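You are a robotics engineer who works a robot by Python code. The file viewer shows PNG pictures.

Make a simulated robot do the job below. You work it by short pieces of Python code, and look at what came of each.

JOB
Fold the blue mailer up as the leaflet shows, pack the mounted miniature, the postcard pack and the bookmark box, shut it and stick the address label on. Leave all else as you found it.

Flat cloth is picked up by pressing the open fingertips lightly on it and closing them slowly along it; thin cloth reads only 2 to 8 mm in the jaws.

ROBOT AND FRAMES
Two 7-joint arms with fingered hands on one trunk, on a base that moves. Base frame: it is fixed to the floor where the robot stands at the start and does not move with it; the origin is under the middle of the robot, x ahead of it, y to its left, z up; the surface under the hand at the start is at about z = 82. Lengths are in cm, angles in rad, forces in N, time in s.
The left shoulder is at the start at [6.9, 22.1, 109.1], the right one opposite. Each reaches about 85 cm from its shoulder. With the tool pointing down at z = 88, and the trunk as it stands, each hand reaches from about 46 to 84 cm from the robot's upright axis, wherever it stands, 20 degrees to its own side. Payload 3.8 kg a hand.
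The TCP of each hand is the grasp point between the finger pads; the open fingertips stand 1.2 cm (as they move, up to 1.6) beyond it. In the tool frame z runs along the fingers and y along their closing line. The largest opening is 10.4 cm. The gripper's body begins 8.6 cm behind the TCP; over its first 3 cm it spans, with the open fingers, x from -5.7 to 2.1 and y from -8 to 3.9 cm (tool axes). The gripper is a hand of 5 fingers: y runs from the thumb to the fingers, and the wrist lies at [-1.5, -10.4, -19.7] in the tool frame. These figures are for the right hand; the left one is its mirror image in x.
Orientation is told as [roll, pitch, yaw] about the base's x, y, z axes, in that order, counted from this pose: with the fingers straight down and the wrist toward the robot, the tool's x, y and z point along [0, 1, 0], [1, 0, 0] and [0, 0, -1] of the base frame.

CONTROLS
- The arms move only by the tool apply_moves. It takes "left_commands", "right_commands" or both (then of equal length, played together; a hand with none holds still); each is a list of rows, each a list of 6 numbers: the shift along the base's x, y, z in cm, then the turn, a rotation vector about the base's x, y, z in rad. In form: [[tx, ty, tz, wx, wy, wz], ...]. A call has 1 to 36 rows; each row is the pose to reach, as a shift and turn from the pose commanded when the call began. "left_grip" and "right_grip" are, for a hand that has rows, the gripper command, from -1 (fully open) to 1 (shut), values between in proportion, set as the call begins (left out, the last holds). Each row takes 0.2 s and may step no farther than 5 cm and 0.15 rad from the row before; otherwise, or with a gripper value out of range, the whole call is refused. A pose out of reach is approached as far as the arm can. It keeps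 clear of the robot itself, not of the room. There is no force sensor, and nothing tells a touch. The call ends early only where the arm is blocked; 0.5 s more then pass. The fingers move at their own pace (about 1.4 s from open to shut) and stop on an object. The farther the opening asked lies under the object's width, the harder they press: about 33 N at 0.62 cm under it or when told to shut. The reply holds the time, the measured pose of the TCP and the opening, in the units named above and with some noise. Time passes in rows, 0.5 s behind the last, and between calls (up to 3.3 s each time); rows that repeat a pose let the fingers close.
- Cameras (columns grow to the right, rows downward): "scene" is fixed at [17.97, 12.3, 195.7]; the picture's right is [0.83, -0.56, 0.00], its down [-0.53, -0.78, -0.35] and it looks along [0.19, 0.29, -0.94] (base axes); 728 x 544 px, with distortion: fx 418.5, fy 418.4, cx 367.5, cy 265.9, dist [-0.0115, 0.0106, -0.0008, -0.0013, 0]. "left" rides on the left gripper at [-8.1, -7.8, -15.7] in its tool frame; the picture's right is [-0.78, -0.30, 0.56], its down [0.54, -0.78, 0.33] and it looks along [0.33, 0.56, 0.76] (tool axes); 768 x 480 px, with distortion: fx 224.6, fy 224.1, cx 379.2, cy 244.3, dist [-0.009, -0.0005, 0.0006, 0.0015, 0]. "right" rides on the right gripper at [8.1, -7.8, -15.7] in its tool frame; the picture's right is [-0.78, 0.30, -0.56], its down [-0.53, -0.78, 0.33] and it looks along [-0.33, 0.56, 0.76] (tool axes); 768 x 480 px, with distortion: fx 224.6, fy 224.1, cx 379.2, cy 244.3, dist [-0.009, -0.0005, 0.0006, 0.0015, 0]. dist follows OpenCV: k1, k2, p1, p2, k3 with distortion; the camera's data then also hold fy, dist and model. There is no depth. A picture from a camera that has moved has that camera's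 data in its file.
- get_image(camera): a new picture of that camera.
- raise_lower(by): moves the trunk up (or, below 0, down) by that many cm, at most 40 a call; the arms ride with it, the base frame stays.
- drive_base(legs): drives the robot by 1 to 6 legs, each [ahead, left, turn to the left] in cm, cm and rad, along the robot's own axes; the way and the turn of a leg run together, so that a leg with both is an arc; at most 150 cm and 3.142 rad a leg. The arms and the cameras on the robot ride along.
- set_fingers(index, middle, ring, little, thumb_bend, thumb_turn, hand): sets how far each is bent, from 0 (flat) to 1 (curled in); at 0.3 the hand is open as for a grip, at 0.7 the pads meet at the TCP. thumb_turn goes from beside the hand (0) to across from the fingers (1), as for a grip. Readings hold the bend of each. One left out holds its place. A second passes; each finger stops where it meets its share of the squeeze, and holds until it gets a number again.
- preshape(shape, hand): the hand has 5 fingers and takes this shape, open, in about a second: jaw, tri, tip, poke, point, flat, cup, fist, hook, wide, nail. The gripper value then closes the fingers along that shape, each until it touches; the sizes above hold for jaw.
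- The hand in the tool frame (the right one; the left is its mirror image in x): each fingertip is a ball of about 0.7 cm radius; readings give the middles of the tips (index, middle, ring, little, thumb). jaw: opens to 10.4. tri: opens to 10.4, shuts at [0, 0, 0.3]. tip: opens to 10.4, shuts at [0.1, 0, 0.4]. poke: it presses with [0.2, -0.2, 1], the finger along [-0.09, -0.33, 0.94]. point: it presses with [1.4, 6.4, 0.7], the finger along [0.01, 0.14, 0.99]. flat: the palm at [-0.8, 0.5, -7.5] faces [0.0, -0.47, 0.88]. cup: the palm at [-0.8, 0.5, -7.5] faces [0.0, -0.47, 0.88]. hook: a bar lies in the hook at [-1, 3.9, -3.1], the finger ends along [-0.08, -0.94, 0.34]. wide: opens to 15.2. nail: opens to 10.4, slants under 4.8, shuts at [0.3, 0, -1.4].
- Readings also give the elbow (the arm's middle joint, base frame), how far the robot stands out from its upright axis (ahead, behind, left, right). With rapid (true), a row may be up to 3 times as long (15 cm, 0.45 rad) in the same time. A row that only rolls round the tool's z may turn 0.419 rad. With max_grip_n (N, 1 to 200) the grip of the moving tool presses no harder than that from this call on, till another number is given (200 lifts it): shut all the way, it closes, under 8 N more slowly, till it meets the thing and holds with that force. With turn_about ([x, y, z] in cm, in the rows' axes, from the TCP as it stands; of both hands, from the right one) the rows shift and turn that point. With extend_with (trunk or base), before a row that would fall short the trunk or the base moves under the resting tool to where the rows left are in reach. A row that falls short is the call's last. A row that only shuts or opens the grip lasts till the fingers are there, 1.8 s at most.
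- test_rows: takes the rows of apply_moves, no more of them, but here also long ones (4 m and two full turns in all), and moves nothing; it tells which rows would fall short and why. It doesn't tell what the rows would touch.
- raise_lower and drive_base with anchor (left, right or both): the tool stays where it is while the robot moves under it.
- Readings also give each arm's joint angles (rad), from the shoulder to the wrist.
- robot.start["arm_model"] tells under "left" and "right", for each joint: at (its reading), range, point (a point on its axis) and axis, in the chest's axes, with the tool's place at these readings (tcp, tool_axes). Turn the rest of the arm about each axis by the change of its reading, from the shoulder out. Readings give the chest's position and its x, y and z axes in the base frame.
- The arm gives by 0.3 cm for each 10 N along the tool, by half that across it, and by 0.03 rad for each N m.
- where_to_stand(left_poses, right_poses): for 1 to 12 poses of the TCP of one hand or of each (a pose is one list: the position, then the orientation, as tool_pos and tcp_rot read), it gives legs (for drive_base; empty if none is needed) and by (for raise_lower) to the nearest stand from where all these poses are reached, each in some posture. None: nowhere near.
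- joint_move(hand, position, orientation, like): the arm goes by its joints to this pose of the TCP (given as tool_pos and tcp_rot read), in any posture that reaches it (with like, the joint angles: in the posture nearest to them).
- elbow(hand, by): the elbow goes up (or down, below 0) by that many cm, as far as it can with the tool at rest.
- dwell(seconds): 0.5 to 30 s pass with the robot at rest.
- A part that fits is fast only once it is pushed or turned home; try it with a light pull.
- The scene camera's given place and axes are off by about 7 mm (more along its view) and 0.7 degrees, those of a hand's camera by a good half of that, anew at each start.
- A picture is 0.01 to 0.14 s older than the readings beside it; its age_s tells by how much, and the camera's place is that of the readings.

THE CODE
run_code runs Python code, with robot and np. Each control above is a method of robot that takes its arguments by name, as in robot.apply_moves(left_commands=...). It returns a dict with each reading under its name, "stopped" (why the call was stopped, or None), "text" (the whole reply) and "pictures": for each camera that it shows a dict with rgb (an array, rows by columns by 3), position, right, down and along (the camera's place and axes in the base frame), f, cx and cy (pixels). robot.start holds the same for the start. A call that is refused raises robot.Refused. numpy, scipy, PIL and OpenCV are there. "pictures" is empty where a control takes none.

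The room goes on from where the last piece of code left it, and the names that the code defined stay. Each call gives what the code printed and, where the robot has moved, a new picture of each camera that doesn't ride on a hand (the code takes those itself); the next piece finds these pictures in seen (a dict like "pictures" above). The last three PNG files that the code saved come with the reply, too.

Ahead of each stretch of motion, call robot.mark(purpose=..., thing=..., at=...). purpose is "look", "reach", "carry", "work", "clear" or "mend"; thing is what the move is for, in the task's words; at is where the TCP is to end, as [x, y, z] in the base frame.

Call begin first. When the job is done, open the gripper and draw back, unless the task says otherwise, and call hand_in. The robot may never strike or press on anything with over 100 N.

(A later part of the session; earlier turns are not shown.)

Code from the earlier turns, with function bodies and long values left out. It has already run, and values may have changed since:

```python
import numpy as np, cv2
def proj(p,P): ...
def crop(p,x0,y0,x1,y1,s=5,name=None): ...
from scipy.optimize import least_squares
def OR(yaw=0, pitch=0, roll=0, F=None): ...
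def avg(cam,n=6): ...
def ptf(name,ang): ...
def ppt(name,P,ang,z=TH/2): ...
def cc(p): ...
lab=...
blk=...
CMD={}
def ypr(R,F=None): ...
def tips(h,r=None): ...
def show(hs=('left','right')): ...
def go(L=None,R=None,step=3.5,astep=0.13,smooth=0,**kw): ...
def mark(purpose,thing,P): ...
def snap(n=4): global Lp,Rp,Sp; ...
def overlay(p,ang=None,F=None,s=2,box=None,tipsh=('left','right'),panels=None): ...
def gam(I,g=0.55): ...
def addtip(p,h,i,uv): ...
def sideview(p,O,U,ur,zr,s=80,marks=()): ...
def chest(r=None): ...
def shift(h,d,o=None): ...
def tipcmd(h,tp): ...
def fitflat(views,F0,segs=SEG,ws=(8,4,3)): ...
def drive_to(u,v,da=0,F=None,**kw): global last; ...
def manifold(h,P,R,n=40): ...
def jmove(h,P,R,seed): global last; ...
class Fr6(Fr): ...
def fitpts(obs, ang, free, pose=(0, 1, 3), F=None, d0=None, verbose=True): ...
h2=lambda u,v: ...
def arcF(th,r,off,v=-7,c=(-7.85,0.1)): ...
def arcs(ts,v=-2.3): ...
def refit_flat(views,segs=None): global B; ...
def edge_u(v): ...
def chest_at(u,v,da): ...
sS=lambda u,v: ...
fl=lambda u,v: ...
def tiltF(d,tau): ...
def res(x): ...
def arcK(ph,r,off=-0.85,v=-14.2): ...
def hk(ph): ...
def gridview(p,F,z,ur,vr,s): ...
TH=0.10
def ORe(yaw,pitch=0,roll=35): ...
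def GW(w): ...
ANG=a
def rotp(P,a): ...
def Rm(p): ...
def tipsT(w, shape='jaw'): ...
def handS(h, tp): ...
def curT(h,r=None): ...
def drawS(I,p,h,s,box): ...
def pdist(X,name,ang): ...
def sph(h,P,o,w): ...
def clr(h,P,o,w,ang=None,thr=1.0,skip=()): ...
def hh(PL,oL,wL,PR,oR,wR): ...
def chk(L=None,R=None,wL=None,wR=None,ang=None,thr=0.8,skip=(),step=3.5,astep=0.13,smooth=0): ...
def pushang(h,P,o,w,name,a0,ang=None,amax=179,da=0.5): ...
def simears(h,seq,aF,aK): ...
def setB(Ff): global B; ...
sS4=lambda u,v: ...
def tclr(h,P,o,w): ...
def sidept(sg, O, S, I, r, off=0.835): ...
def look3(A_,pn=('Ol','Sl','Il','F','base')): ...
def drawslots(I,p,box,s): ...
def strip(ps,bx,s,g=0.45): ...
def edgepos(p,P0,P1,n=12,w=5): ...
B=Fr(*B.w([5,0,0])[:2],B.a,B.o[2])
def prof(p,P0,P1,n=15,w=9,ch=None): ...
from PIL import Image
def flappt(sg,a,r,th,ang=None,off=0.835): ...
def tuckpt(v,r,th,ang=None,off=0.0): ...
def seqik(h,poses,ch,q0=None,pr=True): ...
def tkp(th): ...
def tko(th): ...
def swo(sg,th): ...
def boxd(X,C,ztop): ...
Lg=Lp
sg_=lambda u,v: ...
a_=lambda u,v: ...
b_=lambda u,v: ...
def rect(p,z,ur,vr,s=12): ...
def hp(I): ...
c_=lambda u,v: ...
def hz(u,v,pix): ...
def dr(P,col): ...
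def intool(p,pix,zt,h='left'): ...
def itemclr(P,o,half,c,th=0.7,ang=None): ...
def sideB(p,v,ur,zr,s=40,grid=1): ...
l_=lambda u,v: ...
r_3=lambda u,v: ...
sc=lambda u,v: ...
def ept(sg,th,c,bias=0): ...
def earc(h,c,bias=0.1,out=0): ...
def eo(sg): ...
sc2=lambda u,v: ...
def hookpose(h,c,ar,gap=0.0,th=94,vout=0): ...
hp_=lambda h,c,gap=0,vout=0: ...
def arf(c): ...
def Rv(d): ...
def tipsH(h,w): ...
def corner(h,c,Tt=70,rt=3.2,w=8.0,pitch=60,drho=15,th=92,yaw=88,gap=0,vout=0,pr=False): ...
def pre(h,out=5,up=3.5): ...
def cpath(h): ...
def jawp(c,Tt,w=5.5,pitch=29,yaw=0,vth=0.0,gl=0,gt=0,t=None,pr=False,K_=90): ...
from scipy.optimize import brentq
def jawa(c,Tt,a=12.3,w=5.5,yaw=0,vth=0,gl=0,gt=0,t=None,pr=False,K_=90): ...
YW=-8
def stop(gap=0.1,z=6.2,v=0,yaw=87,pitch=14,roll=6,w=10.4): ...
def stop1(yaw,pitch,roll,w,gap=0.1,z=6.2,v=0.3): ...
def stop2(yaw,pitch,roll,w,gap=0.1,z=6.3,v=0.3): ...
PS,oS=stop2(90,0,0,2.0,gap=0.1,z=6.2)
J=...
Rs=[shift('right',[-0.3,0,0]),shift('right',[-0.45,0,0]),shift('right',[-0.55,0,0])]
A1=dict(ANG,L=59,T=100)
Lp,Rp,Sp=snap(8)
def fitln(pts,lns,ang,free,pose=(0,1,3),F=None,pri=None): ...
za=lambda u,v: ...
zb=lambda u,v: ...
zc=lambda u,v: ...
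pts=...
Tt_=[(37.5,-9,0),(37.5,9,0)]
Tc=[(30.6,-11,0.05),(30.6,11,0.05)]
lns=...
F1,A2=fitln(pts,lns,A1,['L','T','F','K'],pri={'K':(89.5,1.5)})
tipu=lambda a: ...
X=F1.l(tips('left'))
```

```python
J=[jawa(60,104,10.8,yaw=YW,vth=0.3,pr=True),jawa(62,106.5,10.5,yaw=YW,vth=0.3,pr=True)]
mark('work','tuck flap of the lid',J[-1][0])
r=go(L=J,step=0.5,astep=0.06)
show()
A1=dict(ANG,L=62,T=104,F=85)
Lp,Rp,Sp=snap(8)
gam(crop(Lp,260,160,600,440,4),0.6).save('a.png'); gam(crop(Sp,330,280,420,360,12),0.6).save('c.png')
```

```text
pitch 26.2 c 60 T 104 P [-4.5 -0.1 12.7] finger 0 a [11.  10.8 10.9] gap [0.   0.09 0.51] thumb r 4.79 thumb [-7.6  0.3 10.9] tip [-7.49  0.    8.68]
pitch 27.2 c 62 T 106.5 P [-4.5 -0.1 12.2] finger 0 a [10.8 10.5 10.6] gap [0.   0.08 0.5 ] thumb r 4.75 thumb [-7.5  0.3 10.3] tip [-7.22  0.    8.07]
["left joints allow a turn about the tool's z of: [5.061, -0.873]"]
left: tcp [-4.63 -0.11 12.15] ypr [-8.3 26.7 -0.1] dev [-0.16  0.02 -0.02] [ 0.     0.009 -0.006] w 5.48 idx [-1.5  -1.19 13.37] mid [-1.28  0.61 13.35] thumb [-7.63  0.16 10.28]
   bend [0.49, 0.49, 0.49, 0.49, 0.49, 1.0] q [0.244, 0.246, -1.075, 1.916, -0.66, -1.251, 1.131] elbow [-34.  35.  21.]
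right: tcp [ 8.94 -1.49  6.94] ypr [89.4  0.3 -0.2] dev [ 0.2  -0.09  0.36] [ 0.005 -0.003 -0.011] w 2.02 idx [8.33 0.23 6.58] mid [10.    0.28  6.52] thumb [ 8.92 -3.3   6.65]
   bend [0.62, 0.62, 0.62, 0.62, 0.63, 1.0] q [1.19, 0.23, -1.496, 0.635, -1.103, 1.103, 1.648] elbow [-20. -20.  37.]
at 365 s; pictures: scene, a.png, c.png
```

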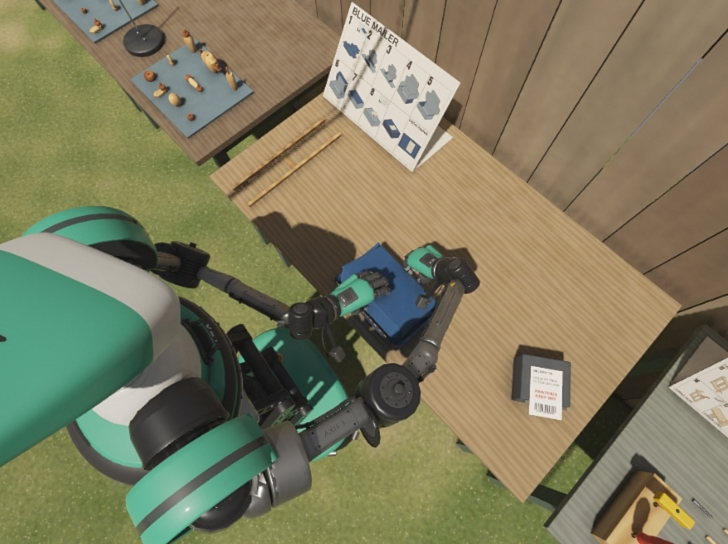

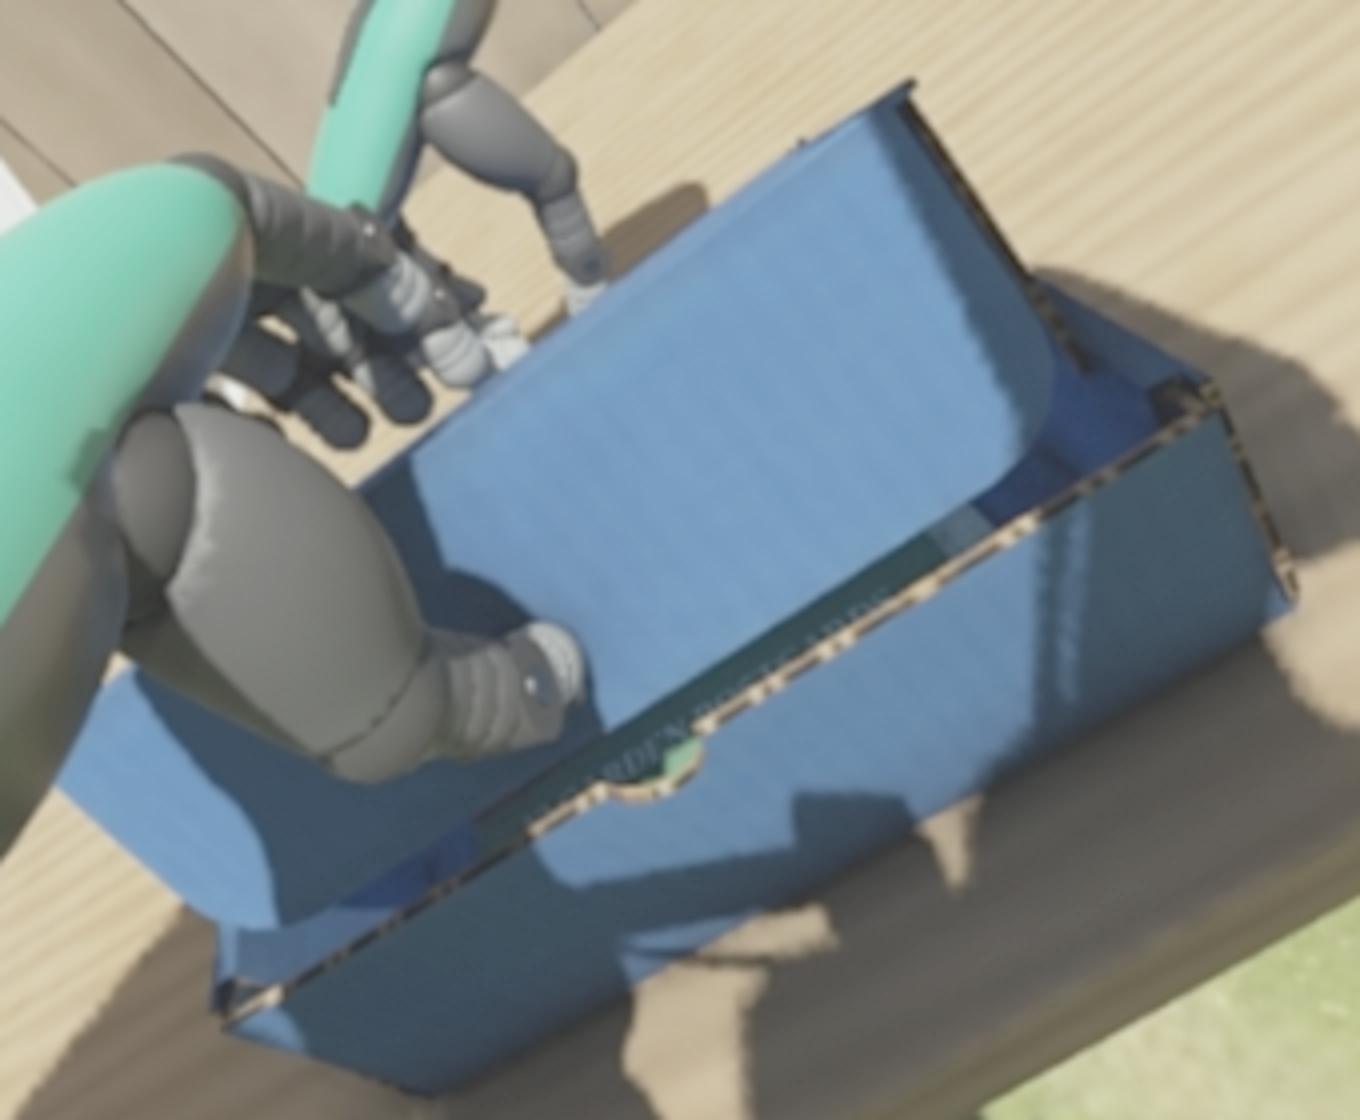

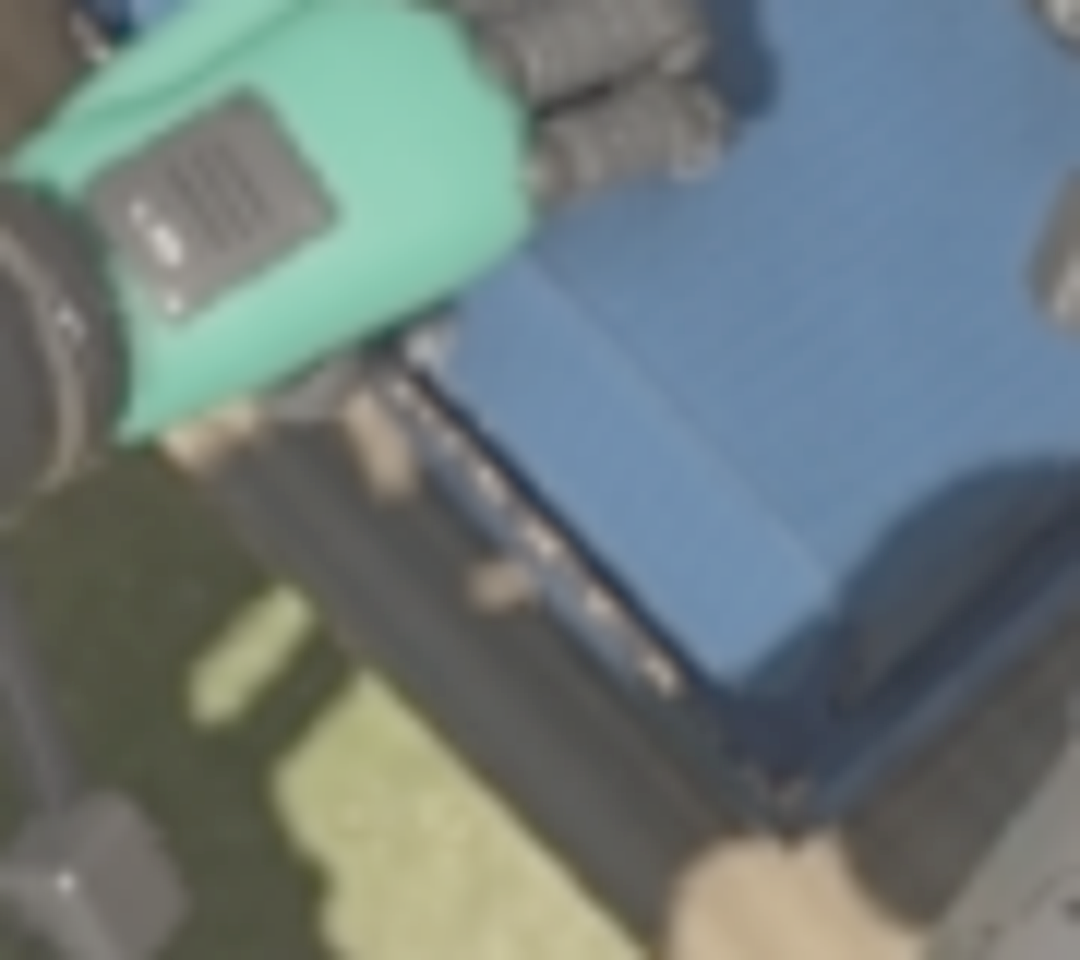

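```python
ANG.update(F=85,K=89.5)
def Tw(c):
    def g(t):
        a=dict(ANG,L=c+90-ANG['K'],T=t); X=ppt('T',[(30.6+r,0,0) for r in np.linspace(0.5,7,30)],a); RF,tF=ptf('F',a); Q=(X-tF)@RF
        m=Q[:,0]>-15.35
        return (Q[m,2]-TH).min() if m.any() else 1
    return brentq(g,80,110) if g(80)<0 else 80
def lidp(c,pitch,a=10.6,yaw=YW,v=-1.2,gl=0,w=5.5):
    o=OR(yaw,pitch,0); t=tipsH('left',w)@(B.R.T@o).T; an=dict(ANG,K=90,L=c)
    return ppt('L',(15.35+a,v),an,z=TH/2-0.835-gl)[0]-t[0],o
S=[jawa(65,105.5,10.5,yaw=YW,vth=0.3),jawa(68,104.5,10.5,yaw=YW,vth=0.3)]
for c,p in ((71,22),(75,14),(80,7),(85,2),(90,-3)):
    P,o=lidp(c,p,10.7); S.append((P,o)); an=dict(ANG,L=c+0.5,T=Tw(c)); print(c,round(Tw(c),1),np.round(P,1),np.round(P+tipsH('left',5.5)[4]@(B.R.T@o).T,1),clr('left',P,o,5.5,an,1.0),hh(P,o,5.5,B.l(CMD['right'][0]),oS,2.0))
print(np.round(S[0][0],1),np.round(S[1][0],1),ypr(S[1][1]))
r=go(L=S,test=True,step=1.0,astep=0.08)
```

```text
71 96.2 [-5.3 -0.1 11. ] [-8.5  0.3  9.4] ['F:THUMBtip 0.94', 'L:IDXtip -0.02', 'T:THUMBtip 0.28'] (np.float64(7.1), 'ring', 'idx')
75 95.6 [-5.7 -0.1 10.7] [-9.   0.3  9.6] ['L:IDXtip -0.02', 'T:THUMBtip 0.94'] (np.float64(7.0), 'ring', 'idx')
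80 94.0 [-6.  -0.1 10.3] [-9.5  0.4  9.6] ['L:MIDtip -0.02'] (np.float64(6.8), 'ring', 'idx')
85 91.4 [-6.2 -0.1  9.6] [-9.7  0.4  9.3] ['L:MIDtip -0.04'] (np.float64(6.5), 'ring', 'idx')
90 87.8 [-6.3 -0.1  9. ] [-9.8  0.4  9. ] ['L:MIDtip -0.05'] (np.float64(6.3), 'ring', 'idx')
[-4.7 -0.1 11.6] [-4.9 -0.1 11. ] [-8.   31.13 -0.  ]
9 rows: every row is in reach
left fingertips at the last pose, as now bent (base frame): [[36.5, 35.2, 90.6], [36.4, 36.9, 90.6], [36.6, 38.5, 91.0], [36.9, 40.1, 92.2], [29.5, 35.7, 91.1]]
at 365 s; pictures: scene
```

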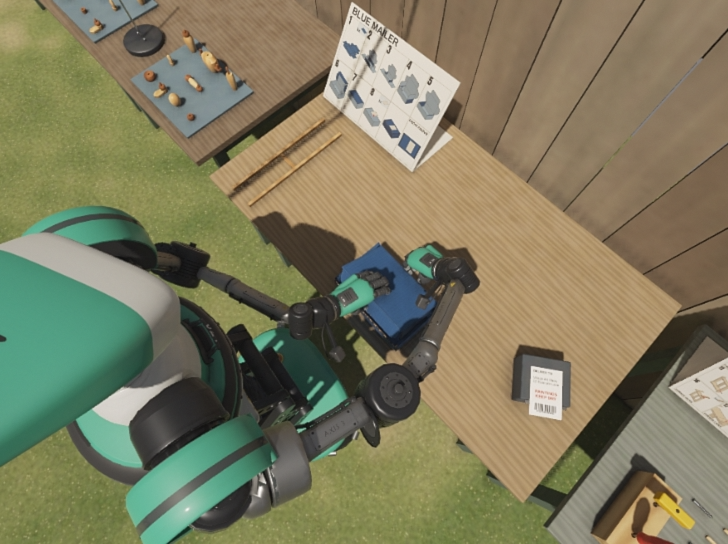

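```python
mark('work','lid of the blue mailer',S[3][0])
r=go(L=S[:4],step=0.7,astep=0.08)
show()
Lp,Rp,Sp=snap(6)
gam(crop(Lp,220,120,620,460,3),0.6).save('a.png'); gam(crop(Sp,320,230,450,360,8),0.6).save('c.png'); gam(overlay(Rp,dict(ANG,L=75.5,T=95),s=2,panels=['L','K','Ol','Or']),0.7).save('b.png')
```

```text
["left joints allow a turn about the tool's z of: [4.363, -0.873]"]
left: tcp [-5.62 -0.15 10.98] ypr [-7.8 14.2 -0.3] dev [ 0.06 -0.02  0.25] [-0.006 -0.003  0.002] w 5.46 idx [-2.4  -1.24 11.46] mid [-2.    0.44 11.49] thumb [-8.94  0.31  9.82]
   bend [0.49, 0.48, 0.49, 0.49, 0.49, 1.0] q [0.265, 0.188, -1.005, 1.904, -0.424, -1.365, 0.997] elbow [-34.  33.  21.]
right: tcp [ 8.9  -1.32  6.73] ypr [89.5  0.5 -0.1] dev [0.16 0.08 0.15] [ 0.009 -0.001 -0.008] w 2.01 idx [8.2  0.49 6.28] mid [9.95 0.45 6.32] thumb [ 8.88 -3.13  6.43]
   bend [0.62, 0.62, 0.62, 0.62, 0.63, 1.0] q [1.189, 0.229, -1.496, 0.634, -1.101, 1.105, 1.644] elbow [-20. -19.  38.]
at 366 s; pictures: scene, a.png, c.png, b.png
```

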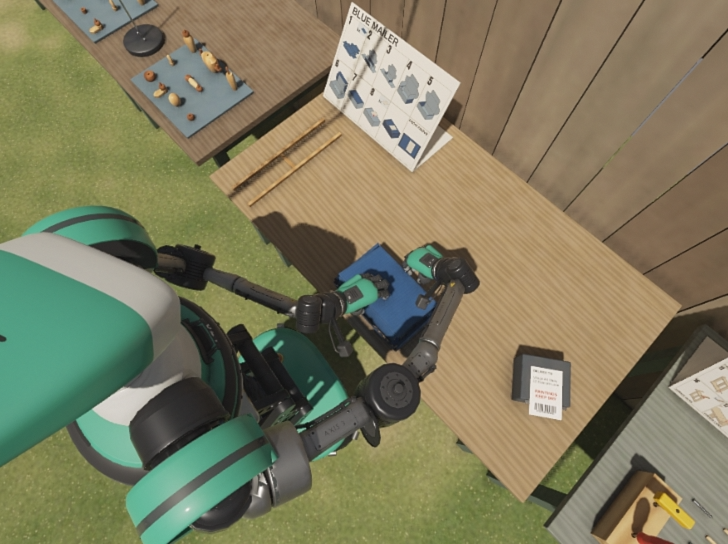

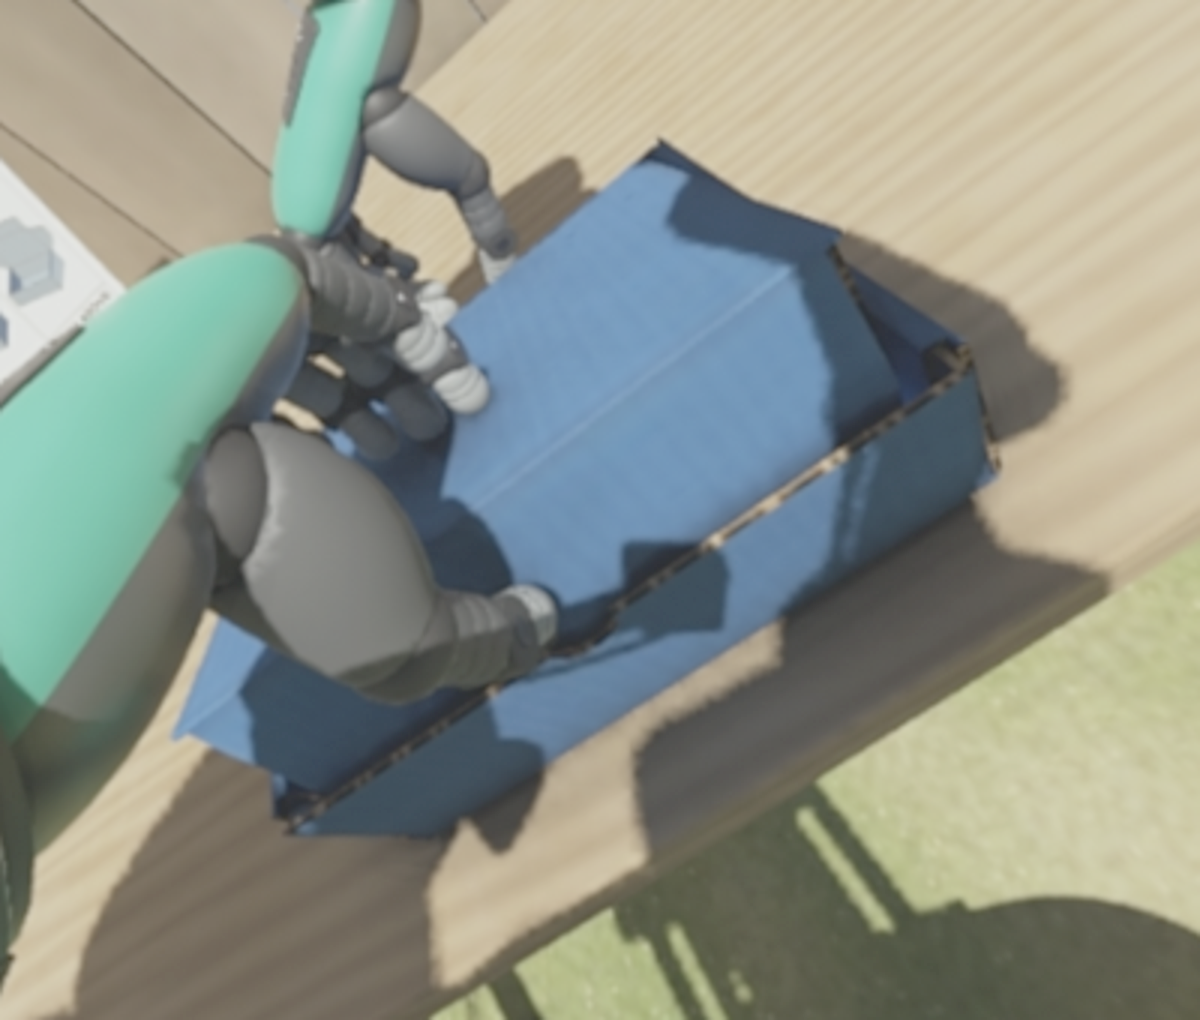

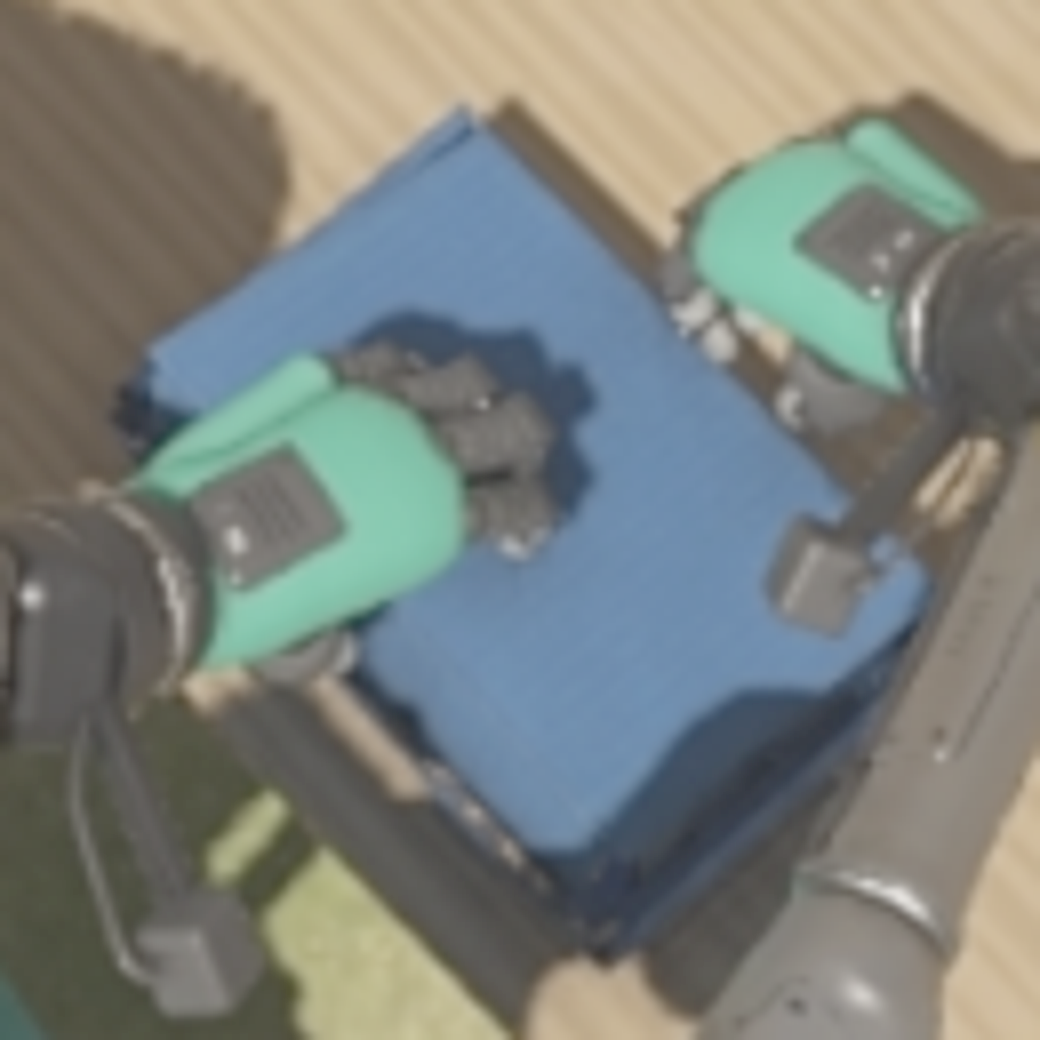

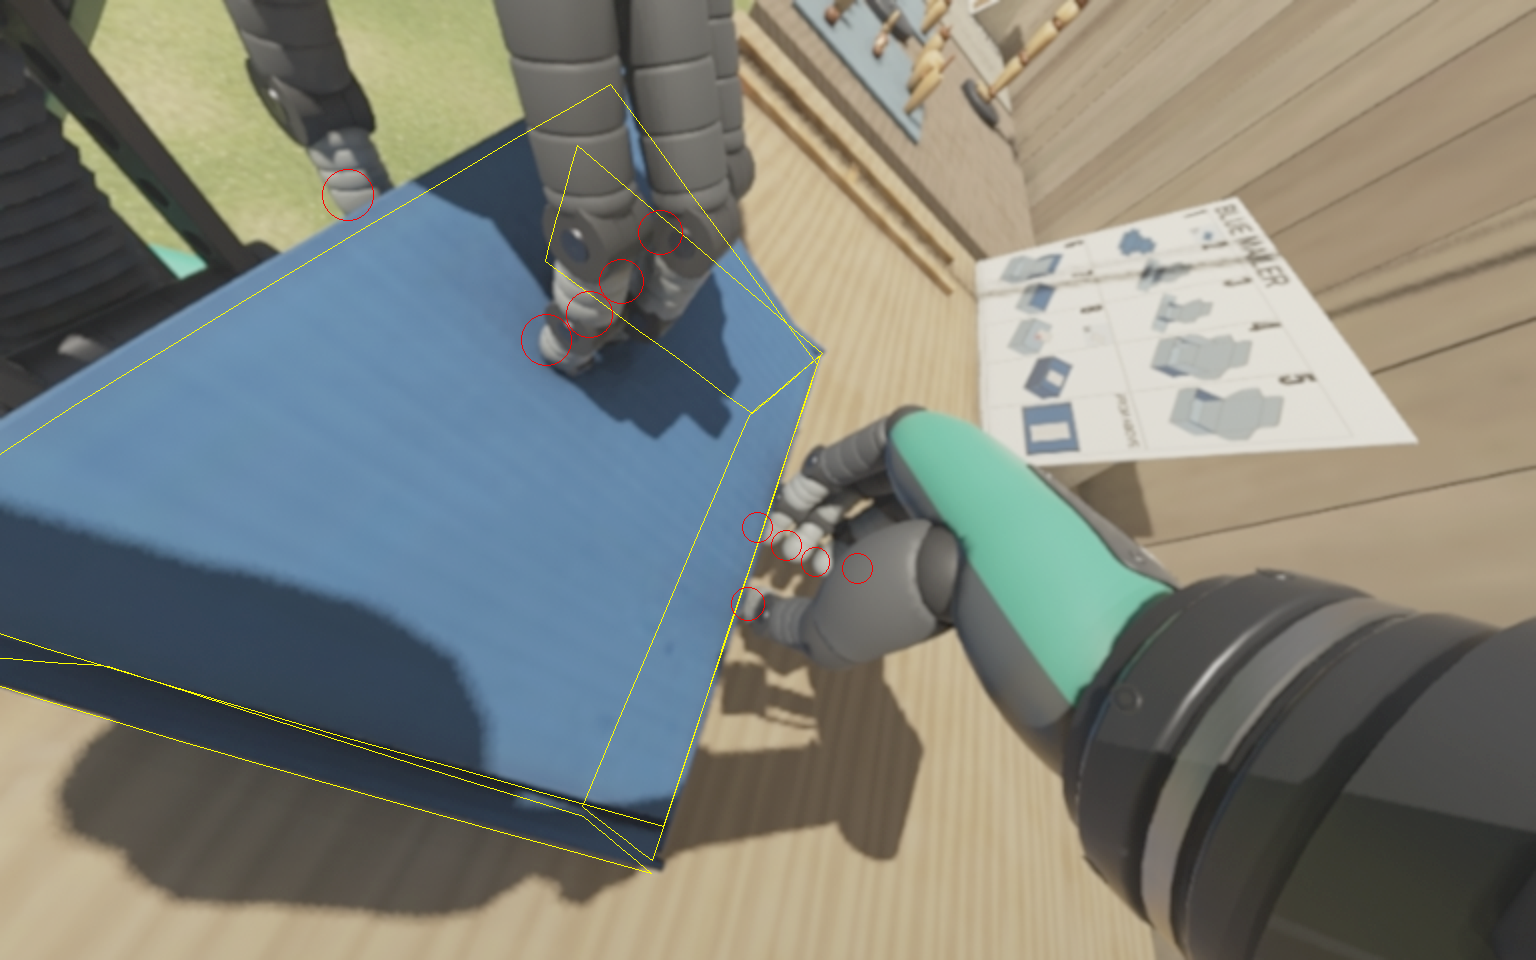

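```python
S2=S[4:6]+[(S[6][0]+[0,0,-0.55],S[6][1])]
mark('work','lid of the blue mailer',S2[-1][0])
r=go(L=S2,step=0.7,astep=0.08)
show()
Lp,Rp,Sp=snap(6)
A1=dict(ANG,L=90.5,T=88)
gam(crop(Lp,220,120,620,460,3),0.6).save('a.png'); gam(overlay(Lp,A1,s=3,box=(220,120,620,460),panels=['L','F','Or']),0.6).save('c.png'); gam(overlay(Rp,A1,s=2,panels=['L','K','Ol','Or']),0.7).save('b.png')
```

```text
["left joints allow a turn about the tool's z of: [3.316, -0.698]"]
left: tcp [-6.21 -0.14  8.66] ypr [-7.8 -2.6 -0.2] dev [ 0.05 -0.01  0.2 ] [-0.004 -0.006  0.003] w 5.41 idx [-2.85 -1.22  8.09] mid [-2.81  0.47  8.12] thumb [-9.72  0.35  8.52]
   bend [0.48, 0.5, 0.49, 0.49, 0.49, 1.0] q [0.314, 0.091, -0.894, 1.789, -0.157, -1.504, 0.848] elbow [-32.  30.  21.]
right: tcp [ 8.87 -1.33  6.69] ypr [89.7  0.3 -0.1] dev [0.13 0.07 0.11] [ 0.006 -0.002 -0.005] w 1.97 idx [8.23 0.4  6.33] mid [9.92 0.45 6.27] thumb [ 8.86 -3.14  6.4 ]
   bend [0.62, 0.62, 0.62, 0.62, 0.63, 1.0] q [1.189, 0.229, -1.496, 0.635, -1.103, 1.103, 1.644] elbow [-20. -19.  38.]
at 368 s; pictures: scene, a.png, c.png, b.png
```

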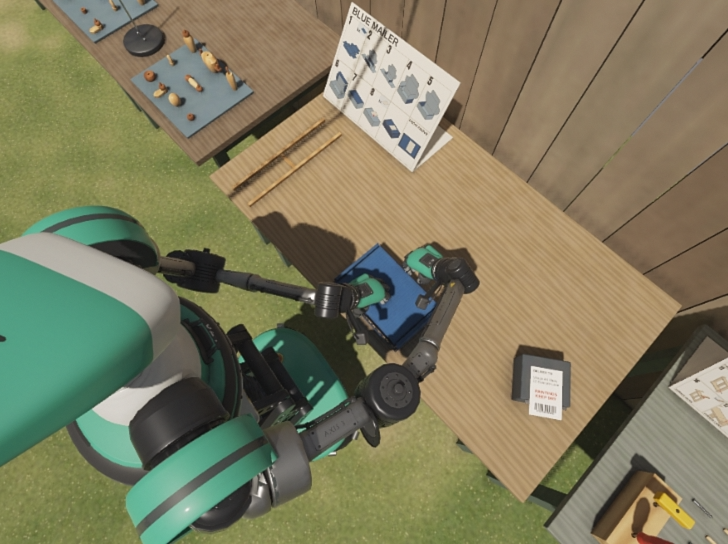

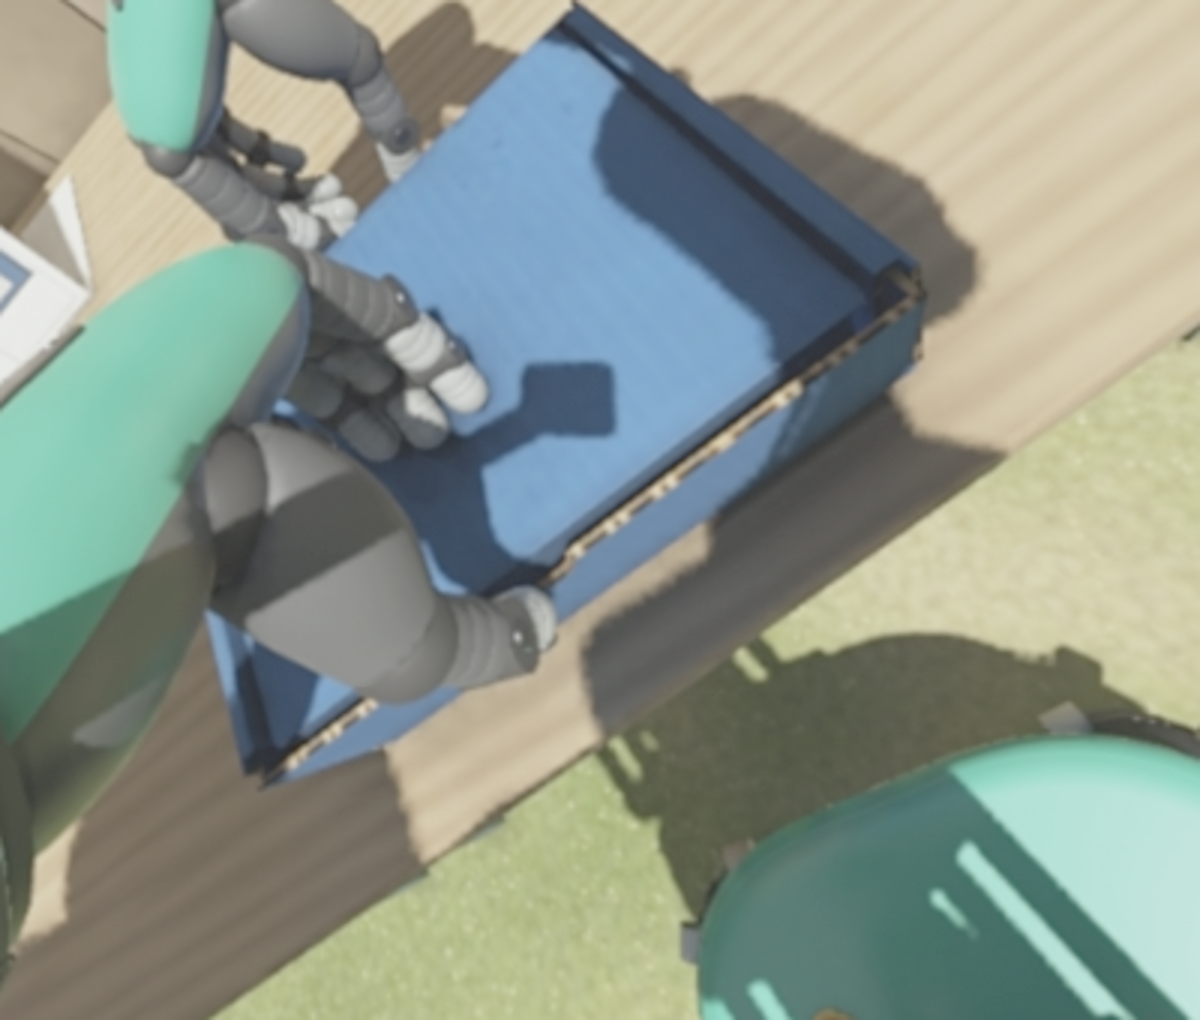

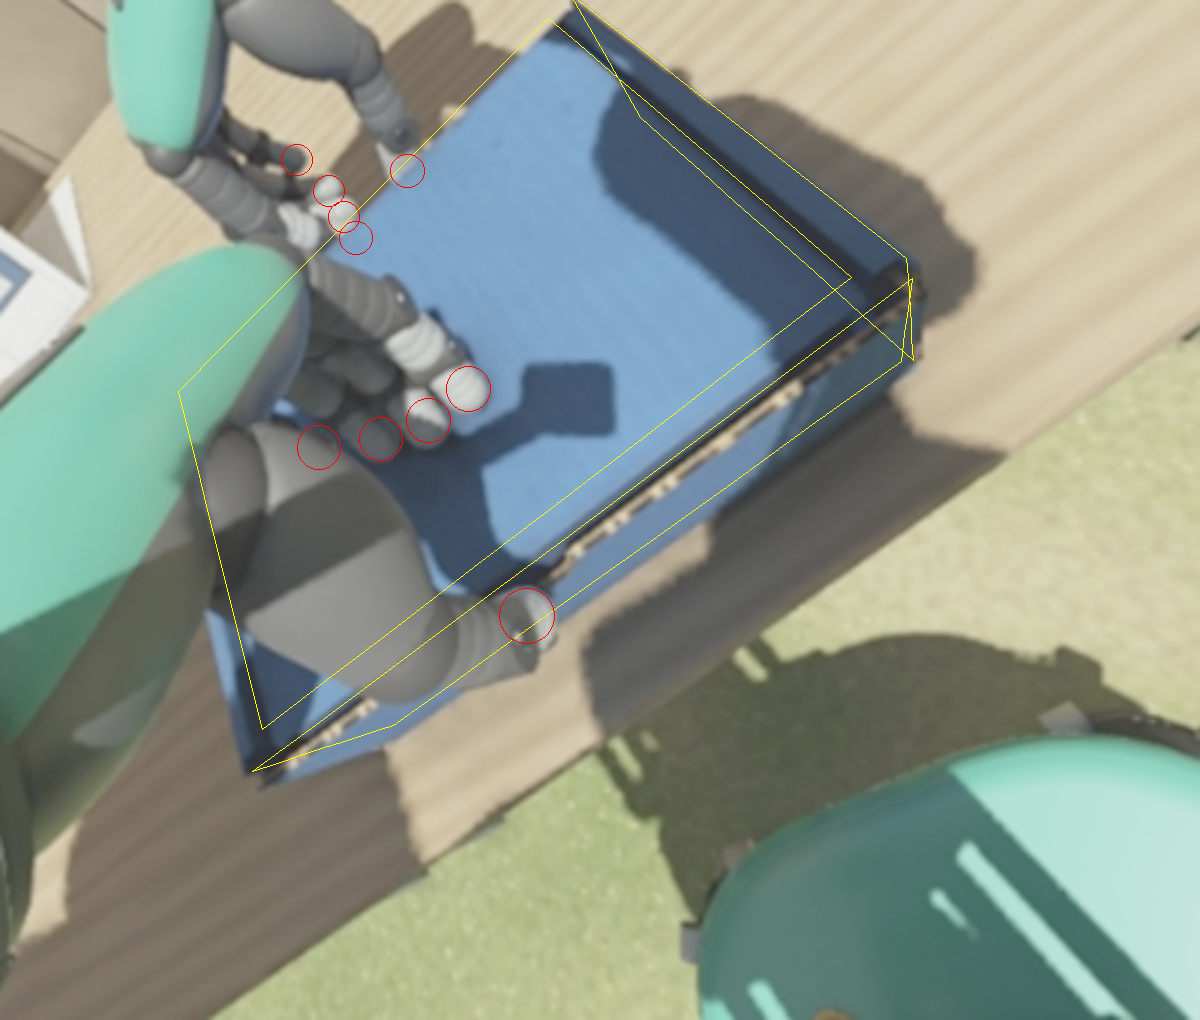

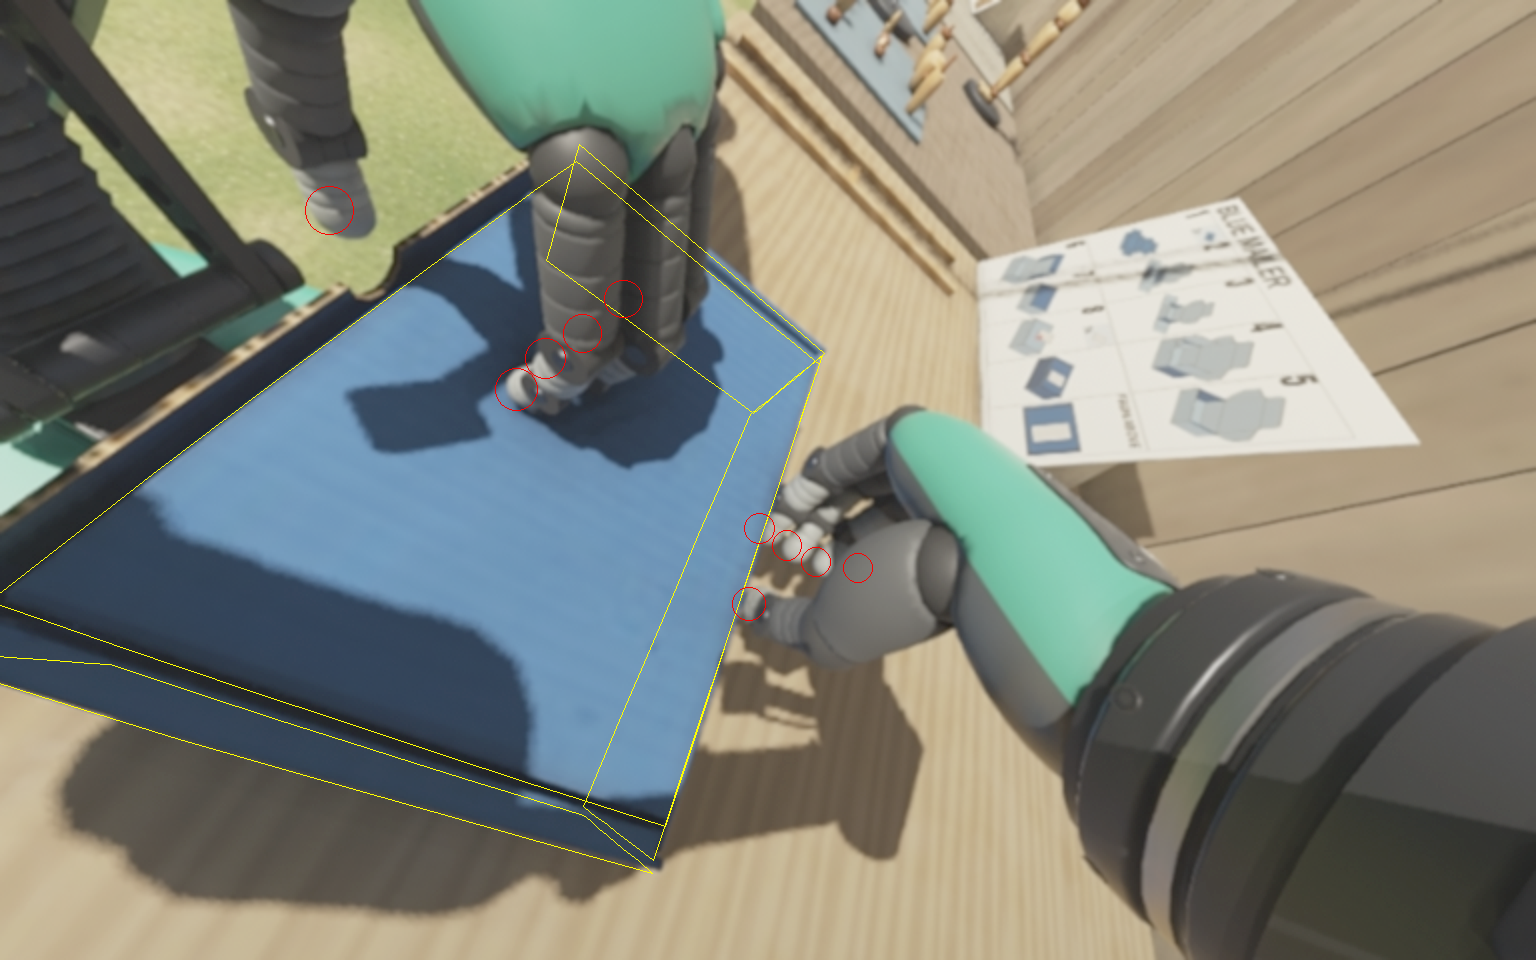

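```python
print(type(Lg), Lg.keys() if isinstance(Lg,dict) else '')
gam(Image.fromarray(Lg['rgb']).resize((1536,960),Image.BICUBIC),0.9).save('a.png')
Sp=avg('scene',10)
crop(Sp,495,330,590,430,10).save('b.png')
crop(Rp,480,90,720,245,6).rotate(90,expand=True).save('c.png')
print(np.round(lab,2),np.round(blk,2)); print(np.round(B.l(lab),2),np.round(B.l(blk),2))
```

```text
<class 'dict'> dict_keys(['position', 'right', 'down', 'along', 'f', 'cx', 'cy', 'fy', 'dist', 'model', 'age_s', 'rgb', 'sd', 'cam', 'rd'])
[[ 58.19   0.77  89.3 ]
 [ 63.82  -4.71  89.32]
 [ 55.64 -12.82  89.67]
 [ 50.12  -7.57  89.32]] [[ 58.52   4.01  89.02]
 [ 67.13  -4.24  88.88]
 [ 59.42 -11.86  89.36]
 [ 51.03  -3.63  88.83]]
[[ 14.29 -38.06   7.19]
 [ 19.19 -44.2    7.21]
 [ 10.05 -51.22   7.56]
 [  5.23 -45.31   7.2 ]] [[ 15.03 -34.88   6.91]
 [ 22.54 -44.16   6.77]
 [ 13.93 -50.74   7.25]
 [  6.64 -41.52   6.72]]
at 368 s; pictures: a.png, b.png, c.png
```

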